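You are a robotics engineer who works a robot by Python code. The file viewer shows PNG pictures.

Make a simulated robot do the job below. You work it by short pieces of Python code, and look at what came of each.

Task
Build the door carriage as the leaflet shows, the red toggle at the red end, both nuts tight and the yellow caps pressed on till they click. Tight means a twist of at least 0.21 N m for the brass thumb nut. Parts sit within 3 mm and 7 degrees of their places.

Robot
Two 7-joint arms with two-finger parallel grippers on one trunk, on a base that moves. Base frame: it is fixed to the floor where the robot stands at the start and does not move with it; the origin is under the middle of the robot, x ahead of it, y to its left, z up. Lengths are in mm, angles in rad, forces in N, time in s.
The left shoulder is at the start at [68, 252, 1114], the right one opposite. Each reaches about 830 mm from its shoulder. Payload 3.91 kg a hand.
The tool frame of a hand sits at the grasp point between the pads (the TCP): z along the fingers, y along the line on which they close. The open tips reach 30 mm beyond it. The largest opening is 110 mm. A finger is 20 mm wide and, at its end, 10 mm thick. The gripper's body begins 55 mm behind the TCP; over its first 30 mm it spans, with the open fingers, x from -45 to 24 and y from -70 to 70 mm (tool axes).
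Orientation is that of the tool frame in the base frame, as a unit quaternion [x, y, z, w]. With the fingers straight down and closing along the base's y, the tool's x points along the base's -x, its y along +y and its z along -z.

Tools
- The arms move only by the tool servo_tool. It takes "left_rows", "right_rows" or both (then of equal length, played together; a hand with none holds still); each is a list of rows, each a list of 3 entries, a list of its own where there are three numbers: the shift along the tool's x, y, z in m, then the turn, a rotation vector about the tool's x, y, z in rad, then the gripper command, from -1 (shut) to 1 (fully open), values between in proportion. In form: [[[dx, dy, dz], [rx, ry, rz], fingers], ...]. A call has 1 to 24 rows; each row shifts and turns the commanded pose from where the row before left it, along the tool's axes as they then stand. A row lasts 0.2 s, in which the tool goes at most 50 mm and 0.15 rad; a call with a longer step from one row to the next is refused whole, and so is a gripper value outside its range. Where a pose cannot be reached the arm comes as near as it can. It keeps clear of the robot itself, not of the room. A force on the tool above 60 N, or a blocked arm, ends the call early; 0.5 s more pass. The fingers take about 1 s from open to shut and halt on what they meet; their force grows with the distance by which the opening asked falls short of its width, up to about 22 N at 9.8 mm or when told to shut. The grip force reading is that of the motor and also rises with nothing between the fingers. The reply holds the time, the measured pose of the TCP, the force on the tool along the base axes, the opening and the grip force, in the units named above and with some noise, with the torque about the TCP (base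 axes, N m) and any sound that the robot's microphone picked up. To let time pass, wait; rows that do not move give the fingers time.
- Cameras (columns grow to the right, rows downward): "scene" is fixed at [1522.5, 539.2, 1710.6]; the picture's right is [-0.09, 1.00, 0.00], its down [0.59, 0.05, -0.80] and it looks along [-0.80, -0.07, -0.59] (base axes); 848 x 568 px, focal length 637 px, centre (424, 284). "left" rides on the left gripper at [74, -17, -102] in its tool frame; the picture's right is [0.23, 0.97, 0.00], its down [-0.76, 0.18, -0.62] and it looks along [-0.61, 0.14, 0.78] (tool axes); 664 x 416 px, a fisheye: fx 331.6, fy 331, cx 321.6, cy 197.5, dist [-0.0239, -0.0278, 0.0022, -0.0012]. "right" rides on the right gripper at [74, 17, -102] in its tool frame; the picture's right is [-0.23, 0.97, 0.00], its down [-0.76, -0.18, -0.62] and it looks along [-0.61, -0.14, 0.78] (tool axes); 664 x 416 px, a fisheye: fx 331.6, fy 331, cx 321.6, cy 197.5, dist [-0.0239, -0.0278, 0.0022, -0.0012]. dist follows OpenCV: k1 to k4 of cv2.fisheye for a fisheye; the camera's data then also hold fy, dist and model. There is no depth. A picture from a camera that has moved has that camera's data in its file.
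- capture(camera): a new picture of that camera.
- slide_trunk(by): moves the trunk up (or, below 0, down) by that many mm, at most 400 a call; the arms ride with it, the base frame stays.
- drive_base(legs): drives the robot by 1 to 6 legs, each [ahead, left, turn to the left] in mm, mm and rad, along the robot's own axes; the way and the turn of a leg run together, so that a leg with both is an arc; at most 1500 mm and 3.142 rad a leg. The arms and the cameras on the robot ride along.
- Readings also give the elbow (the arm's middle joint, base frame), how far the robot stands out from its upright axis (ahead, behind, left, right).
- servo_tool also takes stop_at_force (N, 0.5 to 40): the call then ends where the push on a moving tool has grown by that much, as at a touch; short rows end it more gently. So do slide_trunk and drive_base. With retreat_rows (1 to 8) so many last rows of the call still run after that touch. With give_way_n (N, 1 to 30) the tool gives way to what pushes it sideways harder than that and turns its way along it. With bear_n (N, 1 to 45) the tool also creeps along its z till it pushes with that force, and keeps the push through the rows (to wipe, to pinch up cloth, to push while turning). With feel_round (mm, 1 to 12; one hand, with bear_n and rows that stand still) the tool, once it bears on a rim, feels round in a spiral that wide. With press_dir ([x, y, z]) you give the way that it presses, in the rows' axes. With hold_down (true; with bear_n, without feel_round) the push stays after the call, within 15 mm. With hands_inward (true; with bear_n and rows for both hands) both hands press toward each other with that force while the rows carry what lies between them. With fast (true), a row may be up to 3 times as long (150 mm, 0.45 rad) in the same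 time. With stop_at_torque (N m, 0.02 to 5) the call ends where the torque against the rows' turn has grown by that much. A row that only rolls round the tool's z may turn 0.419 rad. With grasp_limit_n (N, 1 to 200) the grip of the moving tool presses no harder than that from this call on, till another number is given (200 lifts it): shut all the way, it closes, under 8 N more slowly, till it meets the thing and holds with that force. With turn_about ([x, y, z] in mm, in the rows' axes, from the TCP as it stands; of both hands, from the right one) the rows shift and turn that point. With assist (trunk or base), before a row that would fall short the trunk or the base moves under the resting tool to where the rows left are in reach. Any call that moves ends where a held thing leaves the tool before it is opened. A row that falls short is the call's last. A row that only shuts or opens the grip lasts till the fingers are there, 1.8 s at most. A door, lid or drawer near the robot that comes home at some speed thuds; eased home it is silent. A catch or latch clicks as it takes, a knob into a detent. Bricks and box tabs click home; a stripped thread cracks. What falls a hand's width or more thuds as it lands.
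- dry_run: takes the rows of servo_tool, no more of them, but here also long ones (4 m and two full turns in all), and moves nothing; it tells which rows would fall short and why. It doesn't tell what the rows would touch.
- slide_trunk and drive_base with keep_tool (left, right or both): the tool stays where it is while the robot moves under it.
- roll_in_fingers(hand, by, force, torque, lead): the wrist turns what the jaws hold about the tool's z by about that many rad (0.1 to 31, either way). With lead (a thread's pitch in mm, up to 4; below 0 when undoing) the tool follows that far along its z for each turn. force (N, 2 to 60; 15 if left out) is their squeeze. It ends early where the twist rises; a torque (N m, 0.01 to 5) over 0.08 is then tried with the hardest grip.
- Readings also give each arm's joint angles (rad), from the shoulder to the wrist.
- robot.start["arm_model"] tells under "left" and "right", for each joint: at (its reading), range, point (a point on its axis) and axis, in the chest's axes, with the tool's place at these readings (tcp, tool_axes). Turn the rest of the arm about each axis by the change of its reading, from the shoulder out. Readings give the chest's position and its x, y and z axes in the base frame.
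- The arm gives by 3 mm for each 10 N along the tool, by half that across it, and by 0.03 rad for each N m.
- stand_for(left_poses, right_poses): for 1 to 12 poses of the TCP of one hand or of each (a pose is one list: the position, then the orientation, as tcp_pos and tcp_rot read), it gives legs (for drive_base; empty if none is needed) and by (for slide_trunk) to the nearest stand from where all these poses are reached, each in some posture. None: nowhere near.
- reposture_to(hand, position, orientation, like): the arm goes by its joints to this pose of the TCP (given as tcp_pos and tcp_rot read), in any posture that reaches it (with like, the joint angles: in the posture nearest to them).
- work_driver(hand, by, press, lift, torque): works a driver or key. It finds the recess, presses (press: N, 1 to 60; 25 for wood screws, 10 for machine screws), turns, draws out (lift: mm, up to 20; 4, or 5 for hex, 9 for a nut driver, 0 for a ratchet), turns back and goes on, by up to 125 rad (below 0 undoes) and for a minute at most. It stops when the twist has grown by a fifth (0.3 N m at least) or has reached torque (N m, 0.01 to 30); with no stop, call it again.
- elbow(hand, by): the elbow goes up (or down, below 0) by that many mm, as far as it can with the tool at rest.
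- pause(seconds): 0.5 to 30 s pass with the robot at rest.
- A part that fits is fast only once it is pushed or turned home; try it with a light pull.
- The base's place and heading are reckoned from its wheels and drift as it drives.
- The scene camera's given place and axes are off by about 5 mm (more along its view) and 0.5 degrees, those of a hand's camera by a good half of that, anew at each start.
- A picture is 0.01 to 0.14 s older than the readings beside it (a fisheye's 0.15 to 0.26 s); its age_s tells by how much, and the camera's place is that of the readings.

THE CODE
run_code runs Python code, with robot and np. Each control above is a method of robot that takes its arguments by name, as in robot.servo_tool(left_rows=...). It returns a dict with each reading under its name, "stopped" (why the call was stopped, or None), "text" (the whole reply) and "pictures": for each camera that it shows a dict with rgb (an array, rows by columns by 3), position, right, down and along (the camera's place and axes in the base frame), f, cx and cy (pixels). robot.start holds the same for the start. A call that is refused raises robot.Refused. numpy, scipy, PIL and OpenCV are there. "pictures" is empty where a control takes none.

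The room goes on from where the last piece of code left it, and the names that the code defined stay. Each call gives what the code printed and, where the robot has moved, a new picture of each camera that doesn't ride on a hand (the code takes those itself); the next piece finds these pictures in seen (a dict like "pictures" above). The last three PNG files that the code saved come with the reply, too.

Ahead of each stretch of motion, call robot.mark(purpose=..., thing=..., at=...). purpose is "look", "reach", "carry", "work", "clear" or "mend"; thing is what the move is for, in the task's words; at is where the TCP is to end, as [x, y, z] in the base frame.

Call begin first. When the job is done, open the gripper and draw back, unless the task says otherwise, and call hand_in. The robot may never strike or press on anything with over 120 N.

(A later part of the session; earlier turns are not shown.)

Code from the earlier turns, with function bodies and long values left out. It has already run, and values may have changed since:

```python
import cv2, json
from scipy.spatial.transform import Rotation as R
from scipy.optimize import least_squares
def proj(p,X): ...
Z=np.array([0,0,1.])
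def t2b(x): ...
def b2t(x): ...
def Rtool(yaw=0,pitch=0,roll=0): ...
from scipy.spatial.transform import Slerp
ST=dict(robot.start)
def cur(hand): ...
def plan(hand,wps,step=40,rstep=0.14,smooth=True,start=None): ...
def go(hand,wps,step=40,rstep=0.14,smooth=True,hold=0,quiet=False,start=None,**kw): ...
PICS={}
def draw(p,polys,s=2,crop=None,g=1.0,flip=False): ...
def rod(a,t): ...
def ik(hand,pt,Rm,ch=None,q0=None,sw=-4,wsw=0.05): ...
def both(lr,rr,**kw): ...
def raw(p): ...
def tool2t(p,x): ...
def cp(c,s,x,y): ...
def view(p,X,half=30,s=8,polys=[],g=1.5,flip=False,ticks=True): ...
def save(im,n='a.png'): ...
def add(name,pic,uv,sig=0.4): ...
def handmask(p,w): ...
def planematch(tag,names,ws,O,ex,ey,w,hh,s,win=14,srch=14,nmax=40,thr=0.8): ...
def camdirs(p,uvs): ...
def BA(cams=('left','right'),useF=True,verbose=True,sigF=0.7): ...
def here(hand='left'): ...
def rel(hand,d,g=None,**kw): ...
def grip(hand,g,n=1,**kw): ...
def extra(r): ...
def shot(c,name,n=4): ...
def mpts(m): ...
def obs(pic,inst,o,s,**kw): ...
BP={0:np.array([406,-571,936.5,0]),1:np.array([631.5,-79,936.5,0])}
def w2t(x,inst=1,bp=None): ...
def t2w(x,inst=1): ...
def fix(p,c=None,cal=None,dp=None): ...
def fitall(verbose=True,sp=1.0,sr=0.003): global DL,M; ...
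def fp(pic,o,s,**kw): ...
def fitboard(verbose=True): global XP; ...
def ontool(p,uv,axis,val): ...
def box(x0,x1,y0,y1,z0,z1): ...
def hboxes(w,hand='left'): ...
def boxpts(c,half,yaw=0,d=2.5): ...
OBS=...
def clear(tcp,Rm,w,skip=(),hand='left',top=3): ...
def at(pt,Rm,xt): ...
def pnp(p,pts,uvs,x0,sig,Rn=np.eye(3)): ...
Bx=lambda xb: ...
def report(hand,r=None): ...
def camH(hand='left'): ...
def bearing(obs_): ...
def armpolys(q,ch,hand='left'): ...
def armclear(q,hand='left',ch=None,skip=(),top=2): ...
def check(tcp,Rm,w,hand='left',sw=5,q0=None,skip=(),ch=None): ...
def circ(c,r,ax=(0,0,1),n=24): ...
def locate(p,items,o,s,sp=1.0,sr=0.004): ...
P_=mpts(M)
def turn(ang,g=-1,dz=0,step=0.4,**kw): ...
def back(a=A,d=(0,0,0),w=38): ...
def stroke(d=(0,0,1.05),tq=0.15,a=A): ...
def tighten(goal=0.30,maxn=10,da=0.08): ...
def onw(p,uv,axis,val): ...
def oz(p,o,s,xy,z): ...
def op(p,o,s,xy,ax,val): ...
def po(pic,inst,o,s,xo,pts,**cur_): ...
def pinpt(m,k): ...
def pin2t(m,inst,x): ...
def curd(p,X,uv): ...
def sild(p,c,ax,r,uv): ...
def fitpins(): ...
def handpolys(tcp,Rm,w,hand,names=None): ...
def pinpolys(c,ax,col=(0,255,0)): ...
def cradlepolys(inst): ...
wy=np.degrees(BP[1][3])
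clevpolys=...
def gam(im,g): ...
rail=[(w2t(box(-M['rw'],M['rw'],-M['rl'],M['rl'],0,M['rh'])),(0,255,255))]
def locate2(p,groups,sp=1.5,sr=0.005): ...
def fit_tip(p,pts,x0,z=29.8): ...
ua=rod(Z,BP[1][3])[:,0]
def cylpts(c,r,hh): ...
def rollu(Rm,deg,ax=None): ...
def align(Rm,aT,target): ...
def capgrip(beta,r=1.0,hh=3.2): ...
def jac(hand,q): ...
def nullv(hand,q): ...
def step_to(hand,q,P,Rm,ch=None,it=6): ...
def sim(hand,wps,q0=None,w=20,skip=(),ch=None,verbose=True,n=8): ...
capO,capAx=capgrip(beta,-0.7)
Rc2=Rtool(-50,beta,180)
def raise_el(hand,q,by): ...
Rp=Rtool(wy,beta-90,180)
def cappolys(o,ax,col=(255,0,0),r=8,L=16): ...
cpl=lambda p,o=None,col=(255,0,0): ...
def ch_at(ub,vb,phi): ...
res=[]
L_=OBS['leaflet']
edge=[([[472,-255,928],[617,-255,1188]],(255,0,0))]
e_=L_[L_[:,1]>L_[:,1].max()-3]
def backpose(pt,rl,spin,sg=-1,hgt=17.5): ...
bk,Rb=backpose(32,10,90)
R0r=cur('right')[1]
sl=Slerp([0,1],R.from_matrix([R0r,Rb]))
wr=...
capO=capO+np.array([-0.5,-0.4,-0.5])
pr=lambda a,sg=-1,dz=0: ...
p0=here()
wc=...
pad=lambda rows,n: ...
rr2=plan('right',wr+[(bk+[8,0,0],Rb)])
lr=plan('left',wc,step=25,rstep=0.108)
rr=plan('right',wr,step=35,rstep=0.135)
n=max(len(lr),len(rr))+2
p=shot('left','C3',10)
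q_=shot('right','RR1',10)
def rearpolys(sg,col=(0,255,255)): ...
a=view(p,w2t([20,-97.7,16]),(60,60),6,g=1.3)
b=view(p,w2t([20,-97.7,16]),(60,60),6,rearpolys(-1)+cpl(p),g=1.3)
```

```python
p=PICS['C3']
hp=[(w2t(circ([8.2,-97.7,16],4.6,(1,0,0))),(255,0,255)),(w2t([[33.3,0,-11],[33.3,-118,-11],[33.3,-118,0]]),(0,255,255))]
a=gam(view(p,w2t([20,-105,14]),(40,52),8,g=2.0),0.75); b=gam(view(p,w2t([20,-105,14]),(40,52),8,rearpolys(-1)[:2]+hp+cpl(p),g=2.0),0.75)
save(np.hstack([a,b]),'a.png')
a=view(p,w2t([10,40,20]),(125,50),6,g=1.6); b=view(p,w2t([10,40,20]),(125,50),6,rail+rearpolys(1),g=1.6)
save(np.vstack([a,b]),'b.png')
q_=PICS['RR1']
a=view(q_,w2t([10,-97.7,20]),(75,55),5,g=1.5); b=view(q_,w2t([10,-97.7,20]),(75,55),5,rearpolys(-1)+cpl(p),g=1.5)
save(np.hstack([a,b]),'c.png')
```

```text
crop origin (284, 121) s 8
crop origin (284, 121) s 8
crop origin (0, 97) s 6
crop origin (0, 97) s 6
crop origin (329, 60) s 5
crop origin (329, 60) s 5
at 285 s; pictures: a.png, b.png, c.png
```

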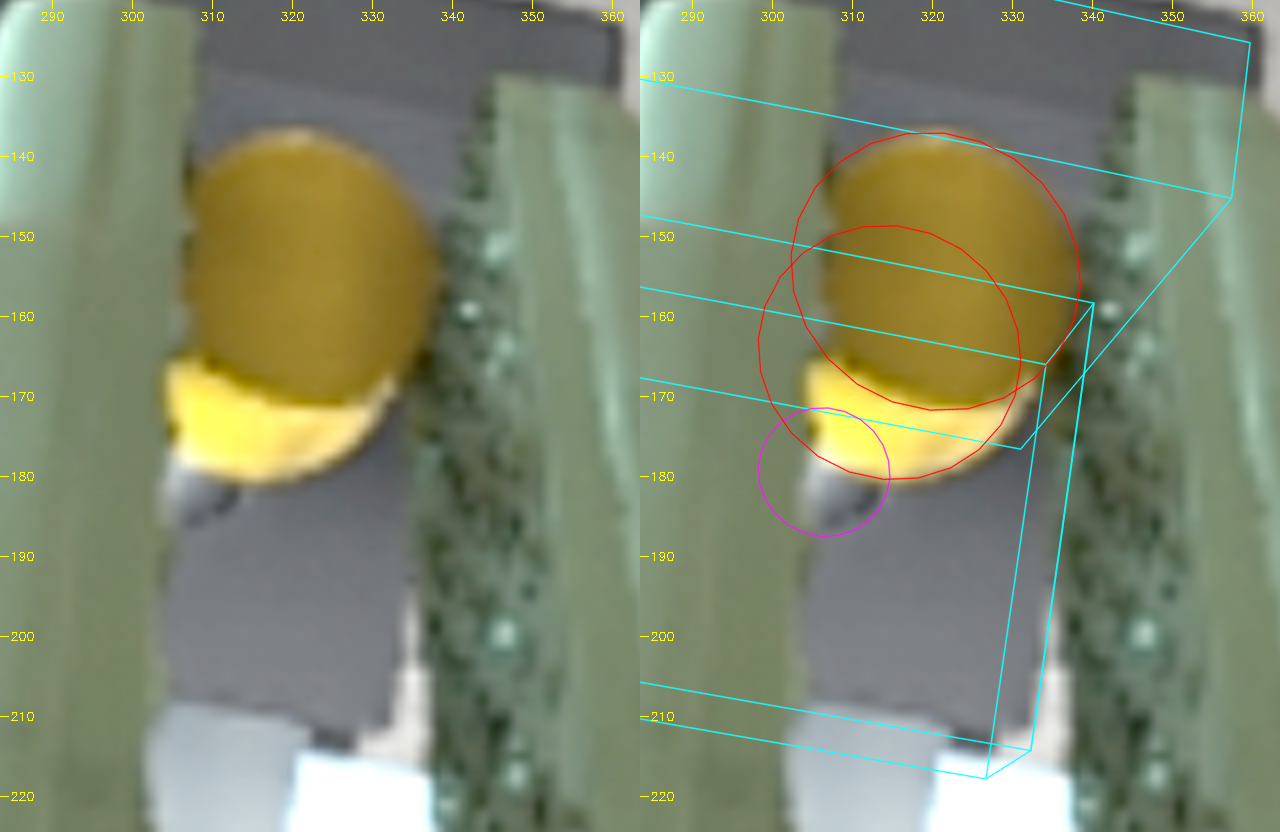

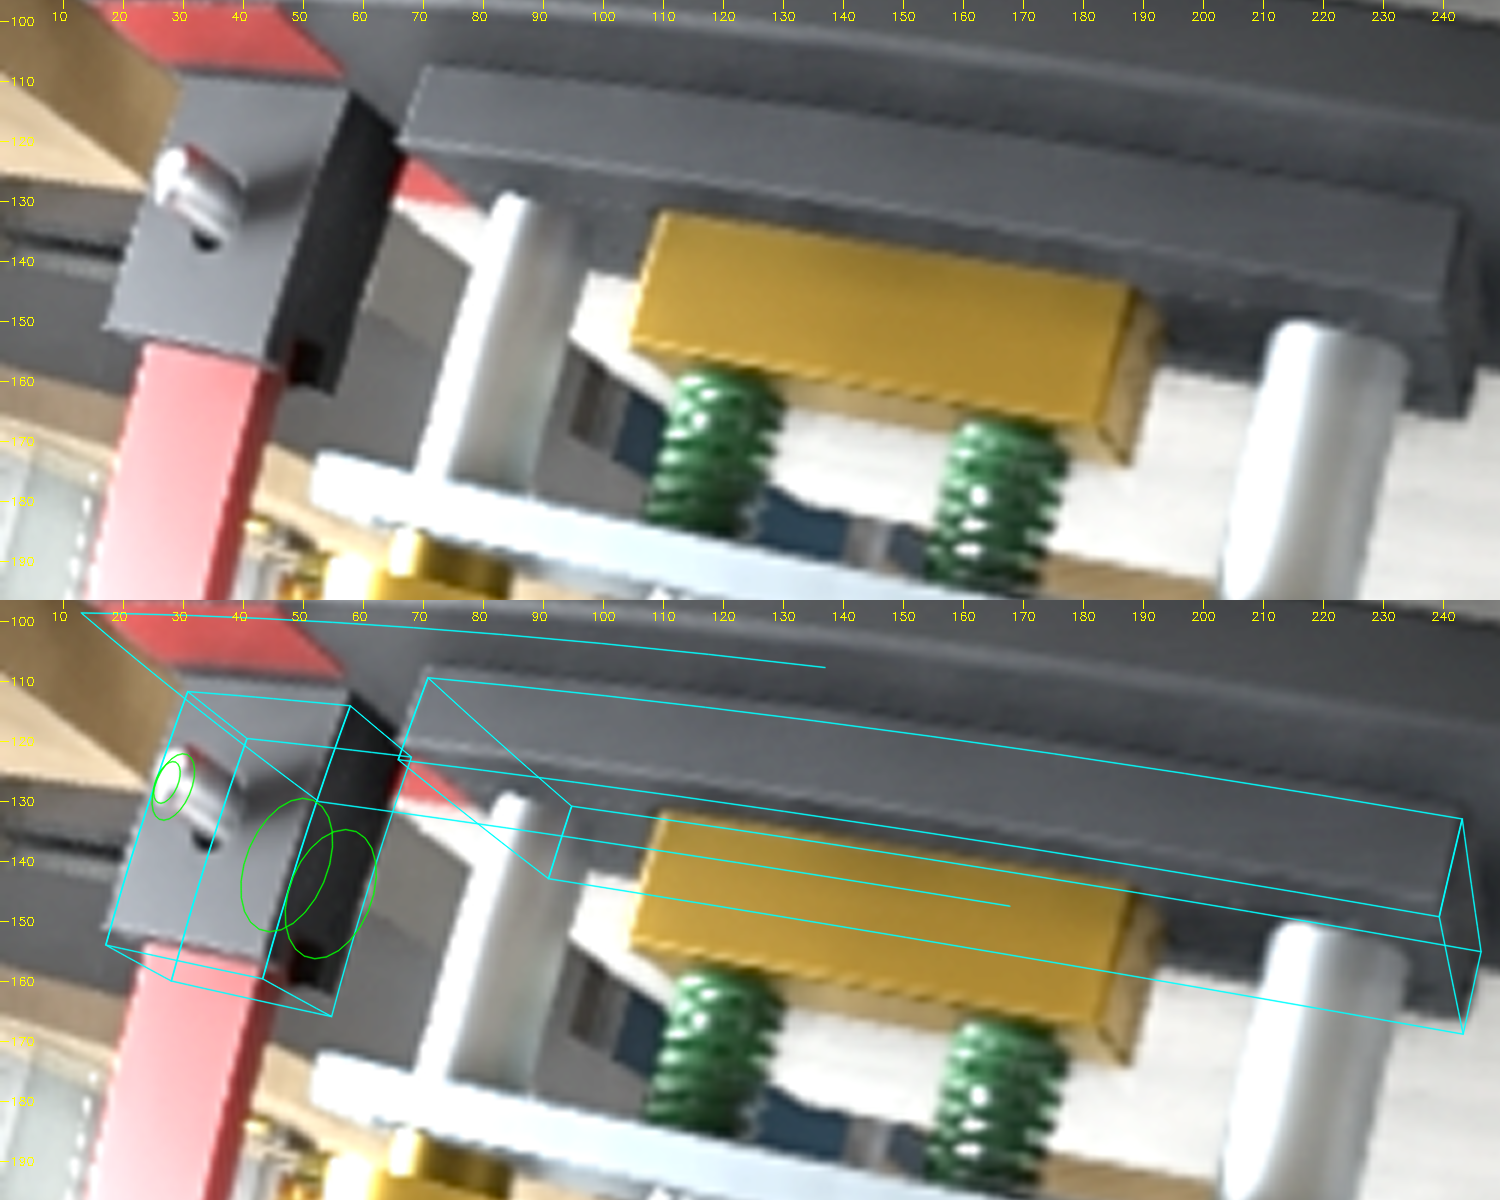

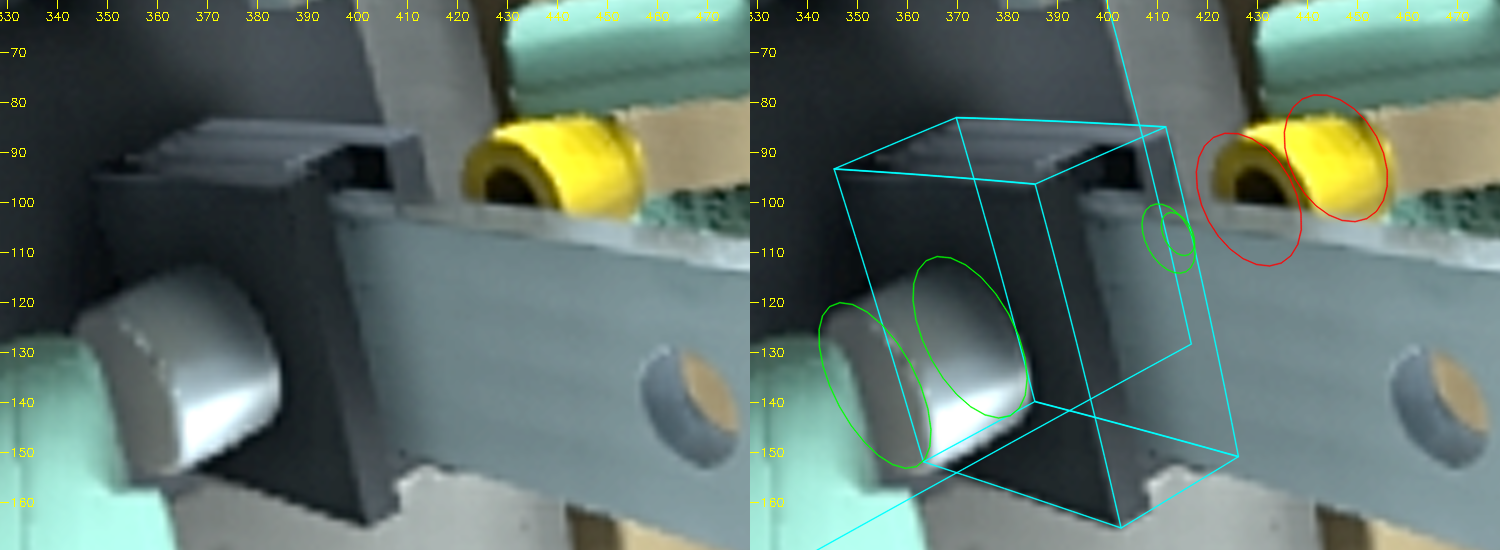

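```python
p=PICS['C3']; q_=PICS['RR1']
locate2(p,[((284,121),8,[(P_['ctorG'],(391,729)),(P_['ctorG'],(391,729))]),((0,97),6,[(P_['cborR'],(186,72)),(P_['cbirR'],(350,91)),(P_['ctorR'],(104,329)),(P_['ctifR'],(333,395)),(P_['railrR'],(399,141)),(P_['railrR']*[1,1,0],(430,65)),(P_['railrG'],(1440,298)),(P_['railrG']*[1,1,0],(1462,205)),(P_['railfG'],(1466,417))])])
locate2(q_,[((329,60),5,[(P_['cbifG'],(88,174)),(P_['cbirG'],(210,120)),(P_['ctirG'],(418,130)),(P_['ctifG'],(284,186)),(P_['ctofG'],(369,528))])],sp=2,sr=0.008)
o,s=(284,121),8
far=[(210,478),(250,486),(300,480),(345,457),(380,418)]; near=[(300,128),(230,148),(370,152),(420,210),(439,275),(330,407),(250,392),(390,375)]
def fit_cap(p,far,near,x0,extra_=None,rr=(8.1,7.8)):
    def f(x):
        ax=capAx+x[3]*np.cross([0,1,0],capAx)+np.array([0,x[4],0]); ax/=np.linalg.norm(ax)
        c=tool2t(p,x[:3]); a=b2t(p['H'][1]@ax)
        out=[curd(p,circ(c,x[5],a,48),uv)/0.4 for uv in far]+[curd(p,circ(c+a*15.5,x[6],a,48),uv)/0.4 for uv in near]
        if extra_: out+=list((proj(extra_[0],t2b(c))-extra_[1])/1.0)
        return np.array(out+list((x[:3]-x0)/1.2)+[x[3]/0.02,x[4]/0.02,(x[5]-rr[0])/0.2,(x[6]-rr[1])/0.4])
    r=least_squares(f,np.r_[x0,0,0,rr]); print('cap',r.x.round(3),'res',np.abs(r.fun).max().round(1)); return r.x
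x=fit_cap(p,[cp(o,s,*a) for a in far],[cp(o,s,*a) for a in near],capO)
print('left only',t2w(tool2t(p,x[:3])).round(2))
x=fit_cap(p,[cp(o,s,*a) for a in far],[cp(o,s,*a) for a in near],capO,(q_,cp((329,60),5,515,200)))
print('both',t2w(tool2t(p,x[:3])).round(2), 'axis',b2t(p['H'][1]@capAx)@rod(Z,BP[1][3]))
for a in [(190,528),(215,520),(238,497)]: y=onw(p,cp(o,s,*a),0,8.2); print(y.round(2),np.linalg.norm(y-P_['holerG']).round(2))
print('right lead',t2w(tool2t(q_,[0,10,30])).round(1))
```

```text
dp [-0.3 -0.1  1.2  1.8  4.1  2.3] res [-0.   0.1 -0.   0.1  0.4  0.5  0.2 -0.4  0.2 -0.1 -0.3  0.8 -0.   0.2 -0.2 -0.8  0.1  0.2  0.3 -0.6 -0.4  0.2]
dp [-0.5  0.4  0.9  2.7  4.9  3.3] res [-0.1 -0.5 -0.2  0.1 -0.4  0.1  0.3  0.1  0.3  0.1]
cap [-12.009  -0.154  31.442  -0.016  -0.011   8.38    7.877] res 1.5
left only [ 34.51 -98.48  16.03]
cap [-11.695  -0.26   30.991  -0.013  -0.009   8.384   7.842] res 1.4
both [ 35.04 -98.38  16.17] axis [ 1.    -0.001 -0.009]
[  8.2  -98.92  21.38] 5.5
[   8.2  -100.54   20.5 ] 5.31
[   8.2  -101.86   18.59] 4.91
right lead [-27.3 -97.4  21.5]
at 285 s; pictures: none, as the robot has not moved
```

```python
capO=x[:3].copy()
pl0=here('left'); pr0=here('right')
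robot.mark(purpose='work',thing='yellow cap',at=list(t2b(pl0-ua*26.5)))
rr=plan('right',[(pr0+[0,0,-4.3]+ua*3,Rb),(pr0+[0,0,-4.3]+ua*12.9,Rb)],step=2,smooth=False)
lr=plan('left',[(pl0+[0,0.7,-0.5]-ua*10,Rp)],step=10.1/5,smooth=False)
print(len(lr),len(rr))
r=both(lr,rr,stop_at_force=2.5)
print('right adv',(here('right')-pr0)@ua,'left',(here('left')-pl0))
p=shot('left','C4',10); q_=shot('right','RR2',10)
a=gam(view(p,w2t([20,-105,14]),(40,52),8,g=2.0),0.75); b=gam(view(p,w2t([20,-105,14]),(40,52),8,rearpolys(-1)[:2]+hp+cpl(p),g=2.0),0.75)
save(np.hstack([a,b]),'a.png')
a=view(q_,w2t([10,-97.7,20]),(75,55),5,g=1.5); b=view(q_,w2t([10,-97.7,20]),(75,55),5,rearpolys(-1)+cpl(p),g=1.5)
save(np.hstack([a,b]),'c.png')
print(t2w(tool2t(p,capO)))
```

```text
5 8
  >> stopped in row 7 (right hand): the force on the tool changed by as much as was asked; the commanded pose now lies on the row's line, as far along as the tool got
left tcp [ 688.6 -178.8  970.6] z [-0.641  0.008 -0.768] y [-0.011 -1.    -0.002] F [ 0.3  0.7 -0.1] M [ 0.02 -0.02  0.  ] w 14.9 gf 21.7 t 287.0
right tcp [ 588.7 -180.7  975. ] z [ 0.532  0.139 -0.835] y [ 0.847 -0.103  0.522] F [-1.6  0.4 -0.5] M [-0.01 -0.02  0.01] w 0.2 gf 16.3 t 287.0
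right adv 6.314312648319742 left [-9.248  2.138  0.4  ]
C4 camH-read [-1.46  0.25 -1.86] fk-read [-0.48 -0.58 -0.85]
RR2 camH-read [-1.94 -2.96  0.16] fk-read [-0.98 -1.08 -1.27]
crop origin (291, 117) s 8
crop origin (291, 117) s 8
crop origin (326, 66) s 5
crop origin (326, 66) s 5
[ 26.045 -96.087  15.154]
at 287 s; pictures: scene, a.png, c.png
```

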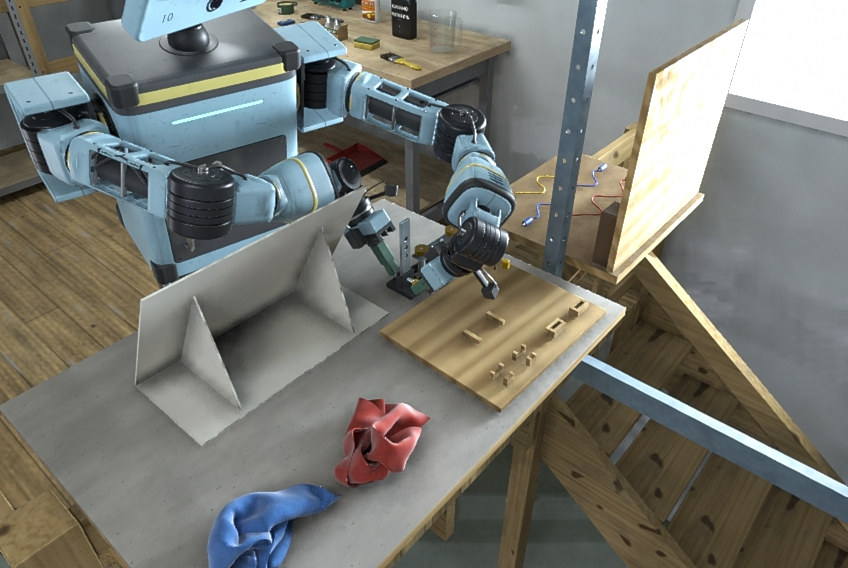

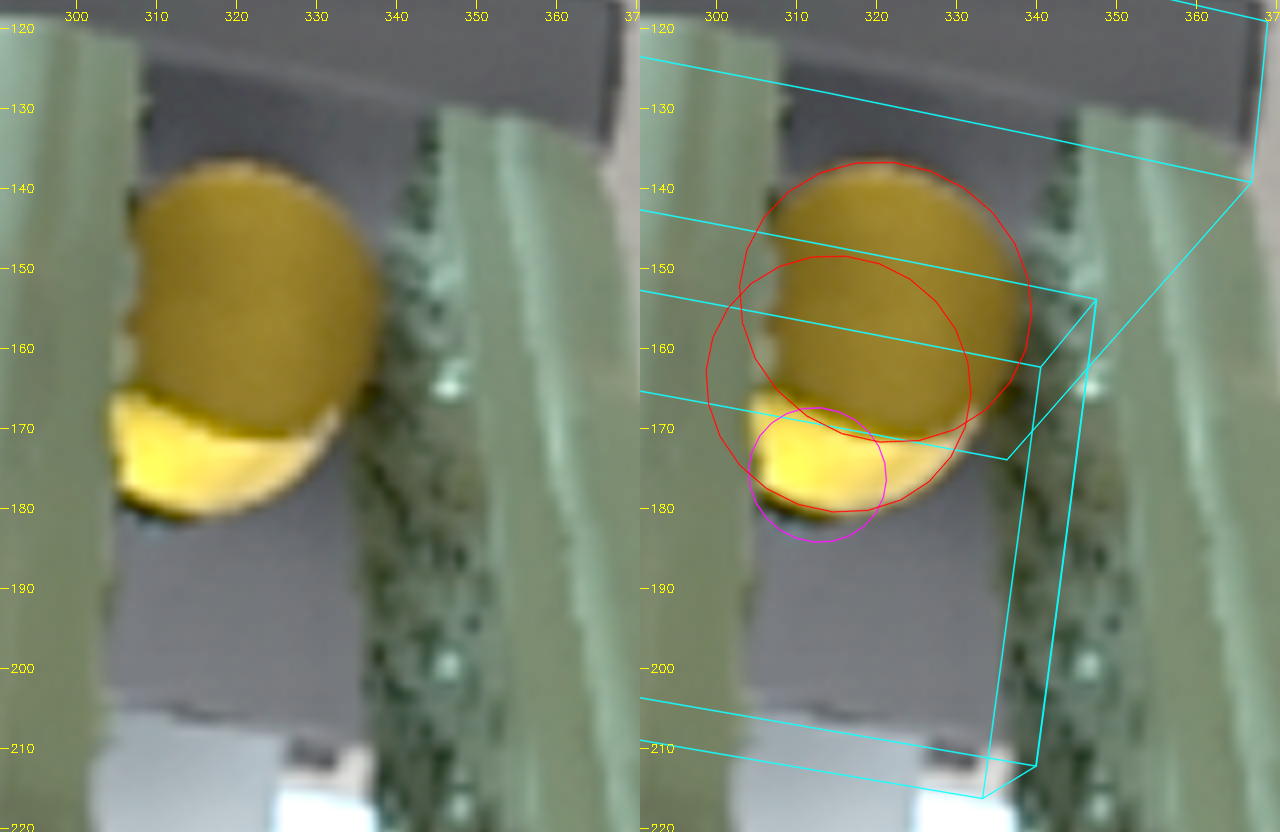

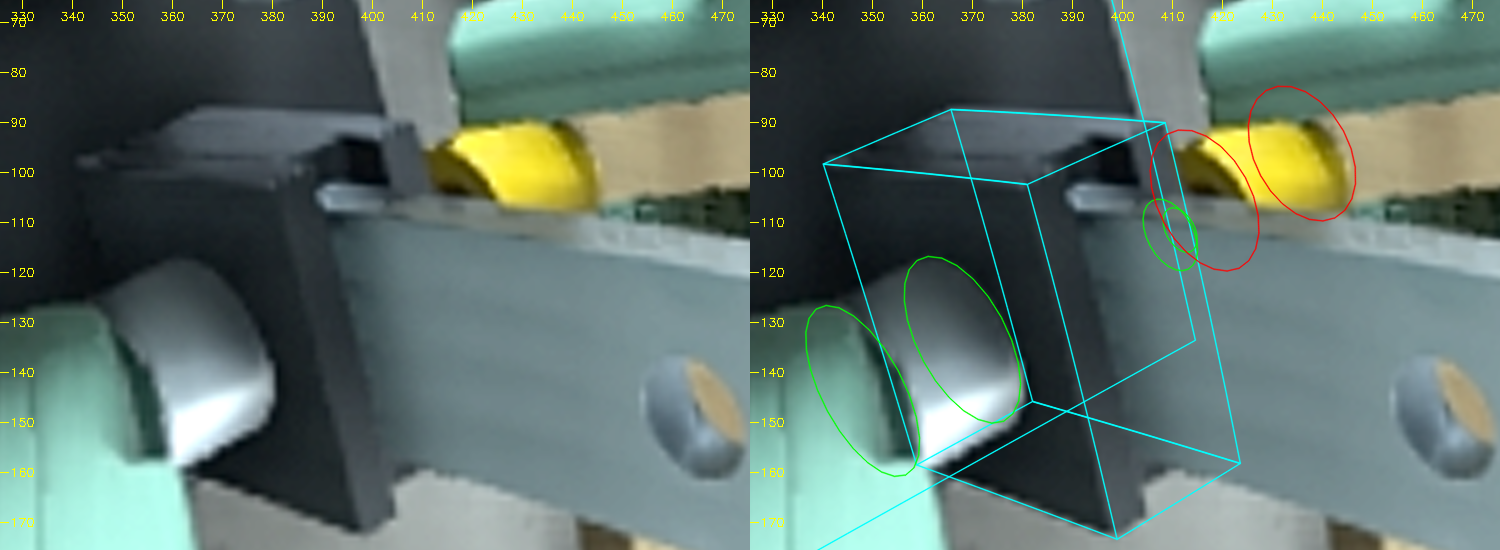

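```python
def track(pa,pb,pts,half=7):
    out=[]; S=4
    for x_ in pts:
        X=t2b(w2t(x_)); ua_,ub_=proj(pa,X),proj(pb,X); k=np.linalg.norm(X-pa['position'])/np.linalg.norm(X-pb['position'])
        def patch(p,c,hh,k):
            g=np.arange(-hh*S,hh*S+1)/S*k; mx,my=np.meshgrid((c[0]+g).astype(np.float32),(c[1]+g).astype(np.float32))
            return cv2.remap(np.sqrt(p['rgb'].astype(np.float32)),mx,my,cv2.INTER_CUBIC)
        A=patch(pa,ua_,half,1); B=patch(pb,ub_,half+7,k); m=cv2.matchTemplate(B,A,cv2.TM_CCOEFF_NORMED); j,i=np.unravel_index(m.argmax(),m.shape)
        d=(np.array([i,j])/S-7)*k; print(np.round(x_),d.round(1),round(float(m.max()),2))
        if m.max()>0.85: out.append((x_,tuple(ub_+d)))
    return out
pa=PICS['C3']; p=PICS['C4']
be=onw(pa,cp((284,121),8,308,721),0,3.2)
it=track(pa,p,[P_['cbirR'],P_['railrR'],P_['railrG'],P_['railrG']*[1,1,0],P_['holerR'],onw(pa,cp((0,97),6,1128,285),0,8.3),onw(pa,cp((0,97),6,660,212),0,8.3),onw(pa,cp((0,97),6,1095,425),0,8.3)])
locate(p,it,(0,0),1,1.5,0.005)
print('cap',t2w(tool2t(p,capO)).round(2))
print('cheek top',onw(p,cp((291,117),8,270,730),0,8.2).round(2),onw(p,cp((291,117),8,200,715),0,8.2).round(2),'was',onw(pa,cp((284,121),8,280,716),0,8.2).round(2),'bar edge',onw(p,cp((291,117),8,276,810),0,3.2).round(2),onw(pa,cp((284,121),8,291,800),0,3.2).round(2))
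```

```text
[ 8. 80.  0.] [-1.  -2.8] 0.99
[20. 59.  9.] [-0.5 -2.3] 0.98
[ 20. -59.   9.] [-2.4 -3.4] 0.94
[ 20. -59.   0.] [-1.8 -3.9] 0.81
[ 8. 98. 16.] [-1.  -3.1] 0.98
[  8. -27.  10.] [-1.3 -3.4] 0.94
[ 8. 27. 10.] [-1.3 -3.4] 0.98
[  8. -28.  23.] [-1.8 -2.9] 0.91
dp [-0.3 -1.3  1.3  1.5  1.6  2.1] res [ 0.2  0.1 -0.4 -0.6  0.4  0.1  0.3  0.3 -0.4  0.2  0.   0.3 -0.  -0.4]
cap [ 25.71 -97.39  16.5 ]
cheek top [   8.2  -107.56   33.29] [   8.2  -102.87   33.11] was [   8.2  -107.09   33.21] bar edge [   3.2  -109.57   37.64] [   3.2  -109.48   38.13]
at 287 s; pictures: none, as the robot has not moved
```

```python
pl0=here('left'); p1=pl0+[0,-0.3,-0.9]
r=go('left',[(p1-ua*1.5,Rp),(p1-ua*19.5,Rp)],step=1.8,smooth=False,stop_at_force=4)
print(r['text']); report('right')
print('a now',25.7+(here('left')-pl0)@ua)
p=shot('left','C5',10); q_=shot('right','RR3',10)
TP=[P_['cbirR'],P_['railrR'],P_['railrG'],P_['holerR'],onw(pa,cp((0,97),6,1128,285),0,8.3),onw(pa,cp((0,97),6,660,212),0,8.3),onw(pa,cp((0,97),6,1095,425),0,8.3)]
locate(p,track(PICS['C4'],p,TP),(0,0),1,1.5,0.005); print('cap',t2w(tool2t(p,capO)).round(2))
a=gam(view(p,w2t([20,-105,14]),(40,55),5,g=2.0),0.75); b=gam(view(p,w2t([20,-105,14]),(40,55),5,rearpolys(-1)[:2]+hp+cpl(p),g=2.0),0.75)
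c=view(q_,w2t([10,-97.7,20]),(75,55),5,g=1.5)
save(np.hstack([a,b,c]),'a.png')
```

```text
>> heard: snap | stopped in row 11 (left hand): the force on the tool changed by as much as was asked; the commanded pose now lies on the row's line, as far along as the tool got
left tcp [ 671.2 -178.9  970. ] z [-0.641  0.008 -0.768] y [-0.011 -1.    -0.002] F [ 1.3 -0.2  0.1] M [ 0.   -0.02  0.01] w 14.9 gf 22.0 t 289.8
time_s: 289.8
left_tcp_pos: [534.6, 443.5, 970.0]
left_tcp_rot: [0.838, 0.427, -0.304, 0.154]
left_force: [0.9, 0.9, 0.1]
left_moment: [0.02, -0.01, 0.01]
left_width: 14.9
left_grip_force: 22.0
left_joint angles: [1.529, 0.635, -1.571, 1.342, -1.173, 1.813, 0.944]
left_elbow: [306.5, 508.0, 1174.9]
right_tcp_pos: [487.2, 373.8, 975.3]
right_tcp_rot: [0.32, 0.903, 0.287, 0.006]
right_force: [-1.0, -1.2, 0.5]
right_moment: [0.01, 0.0, -0.02]
right_width: 0.2
right_grip_force: 16.4
right_joint angles: [1.719, -0.291, -1.869, 1.642, -2.248, 1.286, 0.398]
right_elbow: [703.7, 118.6, 1219.2]
left joints allow a turn about the tool's z of: [4.014, -2.094]
trunk travel left (down, up): [-497.0, 17.0]
robot x, y, heading: [372.2, -5.3, 0.736]
stands out: [605.0, 280.0, 493.0, 320.0]
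chest position: [372.1, -6.6, 1247.6]
chest axes: [[0.7256, 0.6591, -0.1976], [-0.6724, 0.7402, 0.0], [0.1463, 0.1329, 0.9803]]
heard: snap
stopped in row 11 (left hand): the force on the tool changed by as much as was asked; the commanded pose now lies on the row's line, as far along as the tool got
right tcp [ 586.9 -180.6  975.3] z [ 0.532  0.139 -0.835] y [ 0.847 -0.103  0.522] F [-1.6  0.1  0.5] M [ 0.01 -0.01 -0.02] w 0.2 gf 16.4 t 289.8
a now 8.334551666989004
C5 camH-read [ 0.91 -1.51 -0.82] fk-read [ 0.53 -0.12 -0.67]
RR3 camH-read [-1.64 -1.38 -0.28] fk-read [-0.33 -0.56 -1.6 ]
[ 8. 80.  0.] [-0.3 -3.1] 0.94
[20. 59.  9.] [ 1.3 -2.4] 0.93
[ 20. -59.   9.] [ 0.8 -3.6] 0.92
[ 8. 98. 16.] [ 0.  -3.4] 0.98
[  8. -27.  10.] [ 0.  -3.5] 0.91
[ 8. 27. 10.] [ 0.3 -3.5] 0.97
[  8. -28.  23.] [ 0.8 -3. ] 0.84
dp [-0.5 -0.   1.5  1.1  1.3  2.2] res [ 0.5  0.1 -1.  -0.9 -0.3  0.   0.1  0.4  0.4  0.1  0.   0.2]
cap [  9.34 -97.31  16.6 ]
crop origin (297, 101) s 5
crop origin (297, 101) s 5
crop origin (329, 66) s 5
at 290 s; pictures: scene, a.png
```

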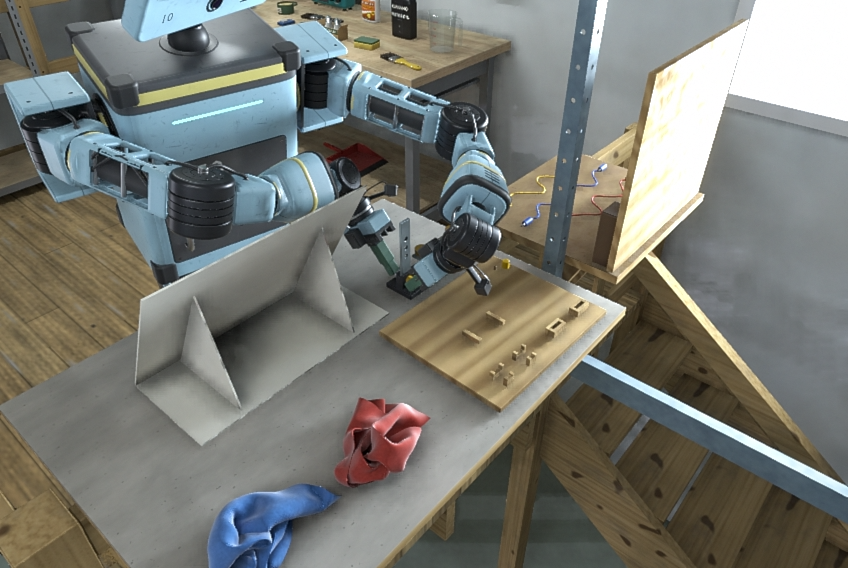

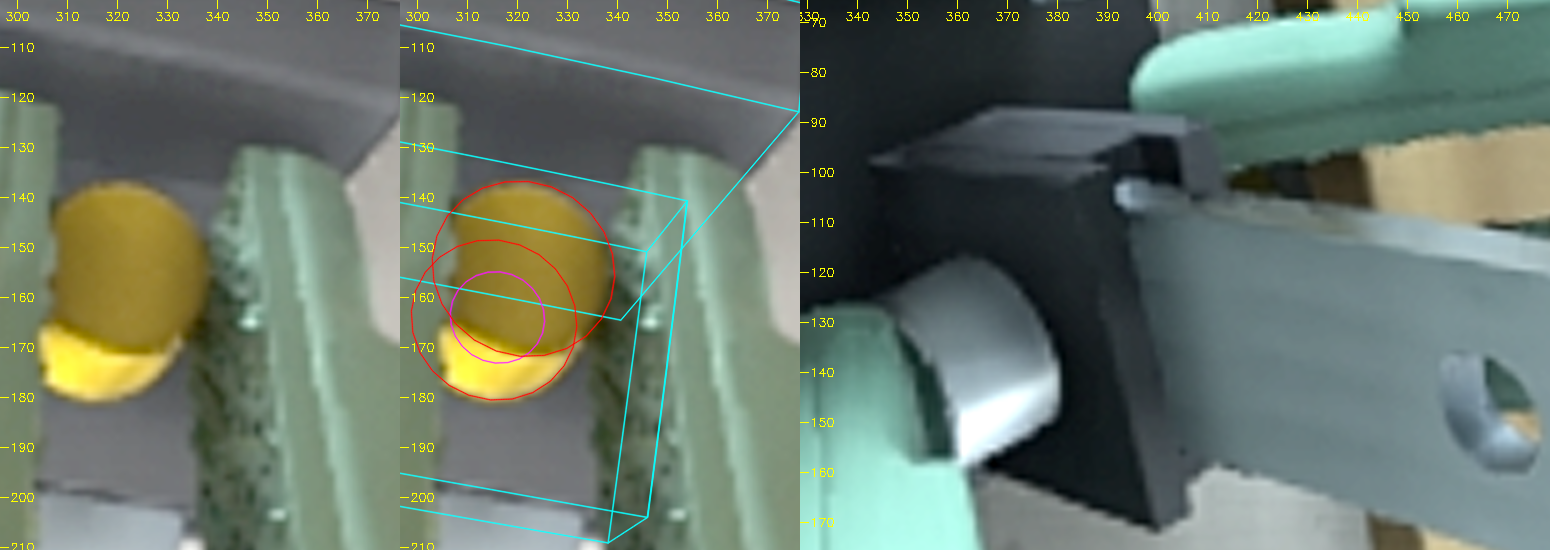

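```python
pl0=here('left')
robot.mark(purpose='work',thing='yellow cap',at=list(t2b(pl0+ua*1)))
r=go('left',[(pl0+ua*4,Rp)],step=0.8,smooth=False,stop_at_force=3.5)
print(r['stopped'],(here('left')-pl0)@ua); report('right')
p=shot('left','C6',10)
locate(p,track(PICS['C5'],p,TP),(0,0),1,1.5,0.005); print('cap',t2w(tool2t(p,capO)).round(2))
a=gam(view(p,w2t([20,-105,14]),(40,55),6,g=2.0),0.75); b=gam(view(p,w2t([20,-105,14]),(40,55),6,rearpolys(-1)[:2]+hp+cpl(p),g=2.0),0.75)
save(np.hstack([a,b]),'a.png')
```

```text
>> stopped in row 4 (left hand): the force on the tool changed by as much as was asked; the commanded pose now lies on the row's line, as far along as the tool got
left tcp [ 672.9 -179.1  969.2] z [-0.647  0.008 -0.763] y [-0.013 -1.     0.   ] F [-0.2  0.4 -0.1] M [0.06 0.04 0.06] w 14.9 gf 22.5 t 291.1
stopped in row 4 (left hand): the force on the tool changed by as much as was asked; the commanded pose now lies on the row's line, as far along as the tool got 1.7574022302864323
right tcp [ 587.  -180.5  975.3] z [ 0.532  0.139 -0.835] y [ 0.847 -0.103  0.522] F [-0.5 -0.1  0.6] M [ 0.01 -0.   -0.01] w 0.2 gf 15.7 t 291.1
C6 camH-read [-1.65  0.26  0.27] fk-read [-0.03 -0.2  -0.46]
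[ 8. 80.  0.] [ 0.3 -2.3] 0.99
[20. 59.  9.] [ 0.  -2.8] 0.99
[ 20. -59.   9.] [-1.7 -3.5] 0.97
[ 8. 98. 16.] [ 0.3 -2.3] 0.98
[  8. -27.  10.] [-0.7 -3.5] 0.95
[ 8. 27. 10.] [-0.5 -2.8] 0.97
[  8. -28.  23.] [-1.5 -3.7] 0.86
dp [ 0.  -1.2  1.6  0.3  0.3 -1.4] res [-0.1 -0.1  0.   0.1  0.1 -0.2 -0.1 -0.1 -0.4  0.2  0.1 -0.1  0.3  0.2]
cap [ 10.21 -97.74  16.72]
crop origin (295, 101) s 6
crop origin (295, 101) s 6
at 291 s; pictures: scene, a.png
```

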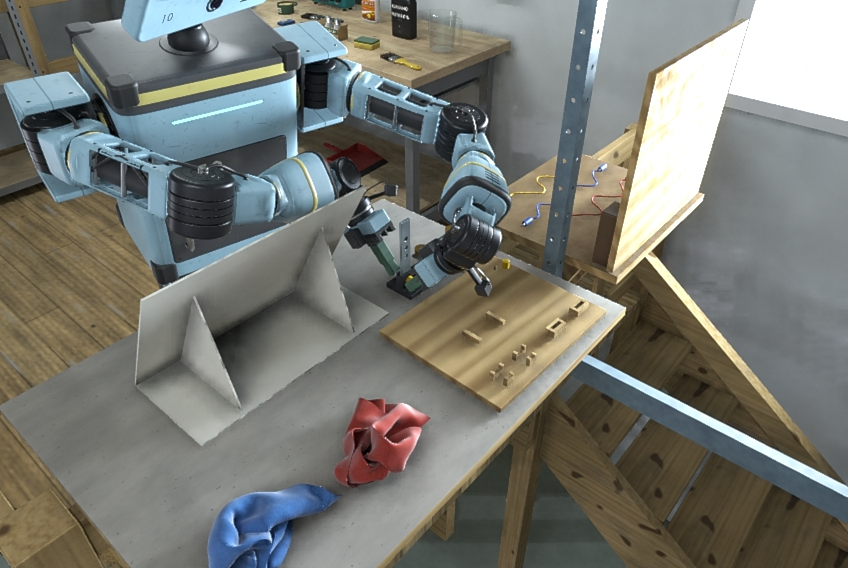

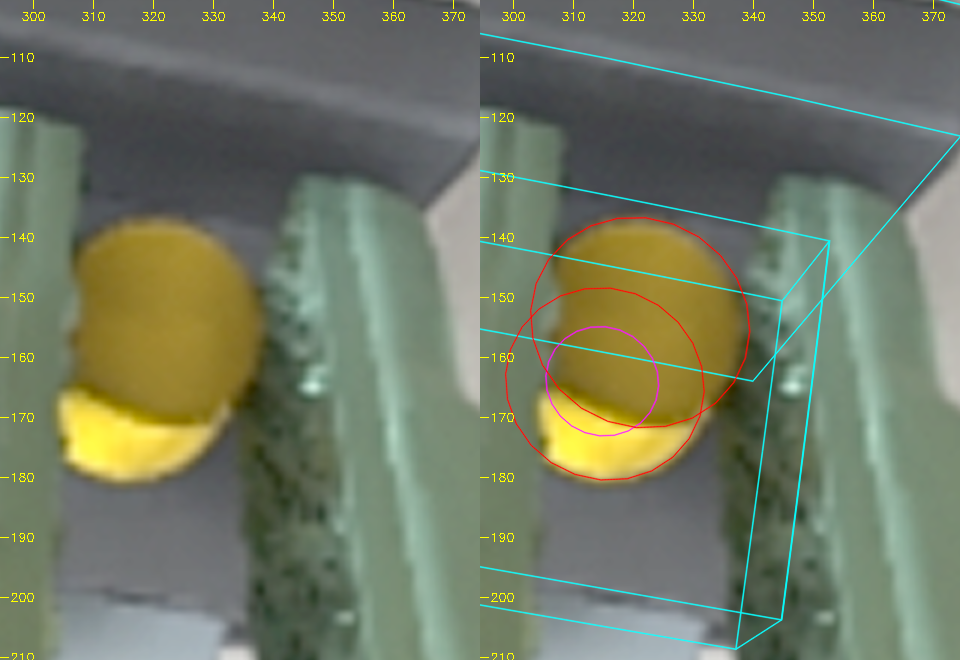

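```python
OBS.pop('cap2',None)
OBS['capG']=boxpts(w2t([17,-97.7,16]),(8.5,8.2,8.2),wy); OBS['pinR']=boxpts(w2t([15,97.7,16]),(7,4,4),wy)
C1=np.array([752.2,1.5,936.5])
beta=62; capO1,capAx1=capgrip(beta,1.0)
pl0=here('left')
for yw in (-60,):
  for rl in (0,6):
    Rc1=Rtool(yw,beta,180); g1_=at(C1,Rc1,capO1); bw=-np.array([np.cos(np.radians(yw)),np.sin(np.radians(yw)),0])
    Rp1=rollu(Rtool(wy,beta-90,180),rl); pr1=lambda a,dz=0,db=0: at(w2t([a,97.7+db,14.4+dz]),Rp1,capO1)
    wl=[(pl0+[22,0,22],Rp),(np.array([735,-110,1025.]),Rtool(-15,-5,180)),(np.array([748,-15,1015.]),Rtool(-48,42,180)),(g1_+bw*9+[0,0,19],Rc1),(g1_,Rc1)]
    wc=[(g1_+[0,0,22],Rc1),(np.array([745,-5,1005.]),Rtool(-42,35,180)),(np.array([722,-5,998.]),Rtool(-12,-8,180)),(pr1(46,8,-3),Rp1),(pr1(33),Rp1),(pr1(9),Rp1)]
    print(yw,rl); ql=sim('left',wl+wc,w=23,skip=('cap1','capG','pinR'))
pr0=here('right')
wr=[(pr0+[-12,0,6],Rb),(np.array([553,-186,1040.]),Rb),(np.array([528,-215,1130.]),Rb),(np.array([495,-330,1185.]),sl(0.85).as_matrix()),(np.array([485,-450,1215.]),sl(0.6).as_matrix(),1.0)]
qr_=sim('right',wr,w=0); print(clear(wr[-1][0],wr[-1][1],110,(),'right'))
```

```text
-60 0
[ 695. -179.  991.] q [ 1.57  0.59 -1.56  1.24 -1.16  1.88  0.9 ] err 0.0 sw -0 el [ 598.   31. 1186.] (73, 'bar', 'fa') (6.8, 'plate', 'tip-1')
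[ 735. -110. 1025.] q [ 1.69  0.91 -1.54  1.68 -1.57  1.6   0.73] err 0.0 sw -1 el [ 557.  125. 1226.] (87, 'post', 'fa') (35.4, 'nutG', 'tip-1')
[ 748.  -15. 1015.] q [ 1.45  1.48 -1.5   1.92 -1.5   0.63 -0.27] err 0.0 sw 7 el [ 411.  243. 1226.] (68, 'post', 'wr') (29.9, 'togH', 'rail')
[737.  27. 982.] q [ 1.21  1.52 -1.52  1.68 -0.23  0.57 -1.74] err 0.0 sw 20 el [ 394.  249. 1220.] (69, 'post', 'wr') (9.3, 'togH', 'rail')
[742.  20. 963.] q [ 1.19  1.47 -1.53  1.65 -0.19  0.55 -1.8 ] err 0.0 sw 21 el [ 405.  244. 1210.] (74, 'post', 'wr') (5.1, 'peg1', 'tip1')
[742.  20. 985.] q [ 1.23  1.5  -1.52  1.68 -0.26  0.55 -1.71] err 0.0 sw 19 el [ 398.  248. 1218.] (74, 'post', 'wr') (7.7, 'peg1', 'tip1')
[ 745.   -5. 1005.] q [ 1.5   1.46 -1.54  1.94 -1.66  0.75 -0.03] err 0.0 sw 7 el [ 417.  241. 1227.] (69, 'post', 'wr') (9.6, 'togH', 'blue')
[722.  -5. 998.] q [ 1.63  1.13 -1.56  1.68 -1.57  1.58  0.56] err 0.0 sw 2 el [ 508.  181. 1221.] (52, 'post', 'fa') (26.2, 'peg1', 'tip1')
[707.  12. 981.] q [ 1.59  1.03 -1.59  1.4  -1.36  1.79  0.59] err 0.0 sw 5 el [ 531.  156. 1208.] (12, 'post', 'fa') (26.4, 'peg1', 'tip1')
[694.  15. 973.] q [ 1.58  1.06 -1.6   1.46 -1.37  1.77  0.61] err 0.0 sw 5 el [ 522.  165. 1206.] (13, 'post', 'fa') (13.2, 'plate', 'tip-1')
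[670.  16. 973.] q [ 1.57  1.12 -1.6   1.58 -1.36  1.75  0.66] err 0.0 sw 6 el [ 508.  180. 1208.] (22, 'post', 'fa') (4.0, 'clevR', 'tip-1')
-60 6
[ 695. -179.  991.] q [ 1.57  0.59 -1.56  1.24 -1.16  1.88  0.9 ] err 0.0 sw -0 el [ 598.   31. 1186.] (73, 'bar', 'fa') (6.8, 'plate', 'tip-1')
[ 735. -110. 1025.] q [ 1.69  0.91 -1.54  1.68 -1.57  1.6   0.73] err 0.0 sw -1 el [ 557.  125. 1226.] (87, 'post', 'fa') (35.4, 'nutG', 'tip-1')
[ 748.  -15. 1015.] q [ 1.45  1.48 -1.5   1.92 -1.5   0.63 -0.27] err 0.0 sw 7 el [ 411.  243. 1226.] (68, 'post', 'wr') (29.9, 'togH', 'rail')
[737.  27. 982.] q [ 1.21  1.52 -1.52  1.68 -0.23  0.57 -1.74] err 0.0 sw 20 el [ 394.  249. 1220.] (69, 'post', 'wr') (9.3, 'togH', 'rail')
[742.  20. 963.] q [ 1.19  1.47 -1.53  1.65 -0.19  0.55 -1.8 ] err 0.0 sw 21 el [ 405.  244. 1210.] (74, 'post', 'wr') (5.1, 'peg1', 'tip1')
[742.  20. 985.] q [ 1.23  1.5  -1.52  1.68 -0.26  0.55 -1.71] err 0.0 sw 19 el [ 398.  248. 1218.] (74, 'post', 'wr') (7.7, 'peg1', 'tip1')
[ 745.   -5. 1005.] q [ 1.5   1.46 -1.54  1.94 -1.66  0.75 -0.03] err 0.0 sw 7 el [ 417.  241. 1227.] (69, 'post', 'wr') (9.6, 'togH', 'blue')
[722.  -5. 998.] q [ 1.63  1.13 -1.56  1.68 -1.57  1.58  0.56] err 0.0 sw 2 el [ 508.  181. 1221.] (52, 'post', 'fa') (26.2, 'peg1', 'tip1')
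[707.  10. 981.] q [ 1.61  1.   -1.62  1.42 -1.42  1.83  0.67] err 0.0 sw 5 el [ 538.  148. 1209.] (22, 'post', 'fa') (24.9, 'plate', 'tip1')
[694.  13. 973.] q [ 1.59  1.03 -1.62  1.48 -1.42  1.81  0.69] err 0.0 sw 6 el [ 530.  157. 1207.] (22, 'post', 'fa') (11.2, 'plate', 'tip1')
[670.  13. 973.] q [ 1.58  1.09 -1.62  1.59 -1.42  1.79  0.74] err 0.0 sw 6 el [ 516.  172. 1209.] (29, 'post', 'fa') (1.9, 'plate', 'tip1')
[ 575. -181.  981.] q [ 1.73 -0.29 -1.86  1.68 -2.24  1.32  0.43] err 0.0 sw 10 el [ 504. -503. 1223.] (33, 'leaflet', 'fa') (8.9, 'plate', 'tip-1')
[ 553. -186. 1040.] q [ 1.83 -0.27 -1.74  1.8  -2.15  1.42  0.44] err 0.0 sw 9 el [ 506. -511. 1256.] (44, 'leaflet', 'fa') (17.3, 'leaflet', 'cbox')
[ 528. -215. 1130.] q [ 1.96 -0.17 -1.54  1.96 -1.98  1.56  0.43] err 0.0 sw 9 el [ 503. -540. 1306.] (75, 'leaflet', 'el') (32.2, 'leaflet', 'rail')
[ 495. -330. 1185.] q [ 2.02  0.2  -1.36  2.28 -1.73  1.58  0.15] err 0.0 sw 5 el [ 480. -663. 1331.] (109, 'leaflet', 'el') (34.3, 'leaflet', 'tip1')
[ 485. -450. 1215.] q [ 1.98  0.62 -1.19  2.36 -1.41  1.6  -0.52] err 0.0 sw -4 el [ 411. -784. 1313.] (143, 'leaflet', 'el') (81.6, 'leaflet', 'tip1')
[(71.1, 'leaflet', 'tip1'), (90.4, 'leaflet', 'fin1'), (133.9, 'leaflet', 'tip-1')]
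at 291 s; pictures: none, as the robot has not moved
```

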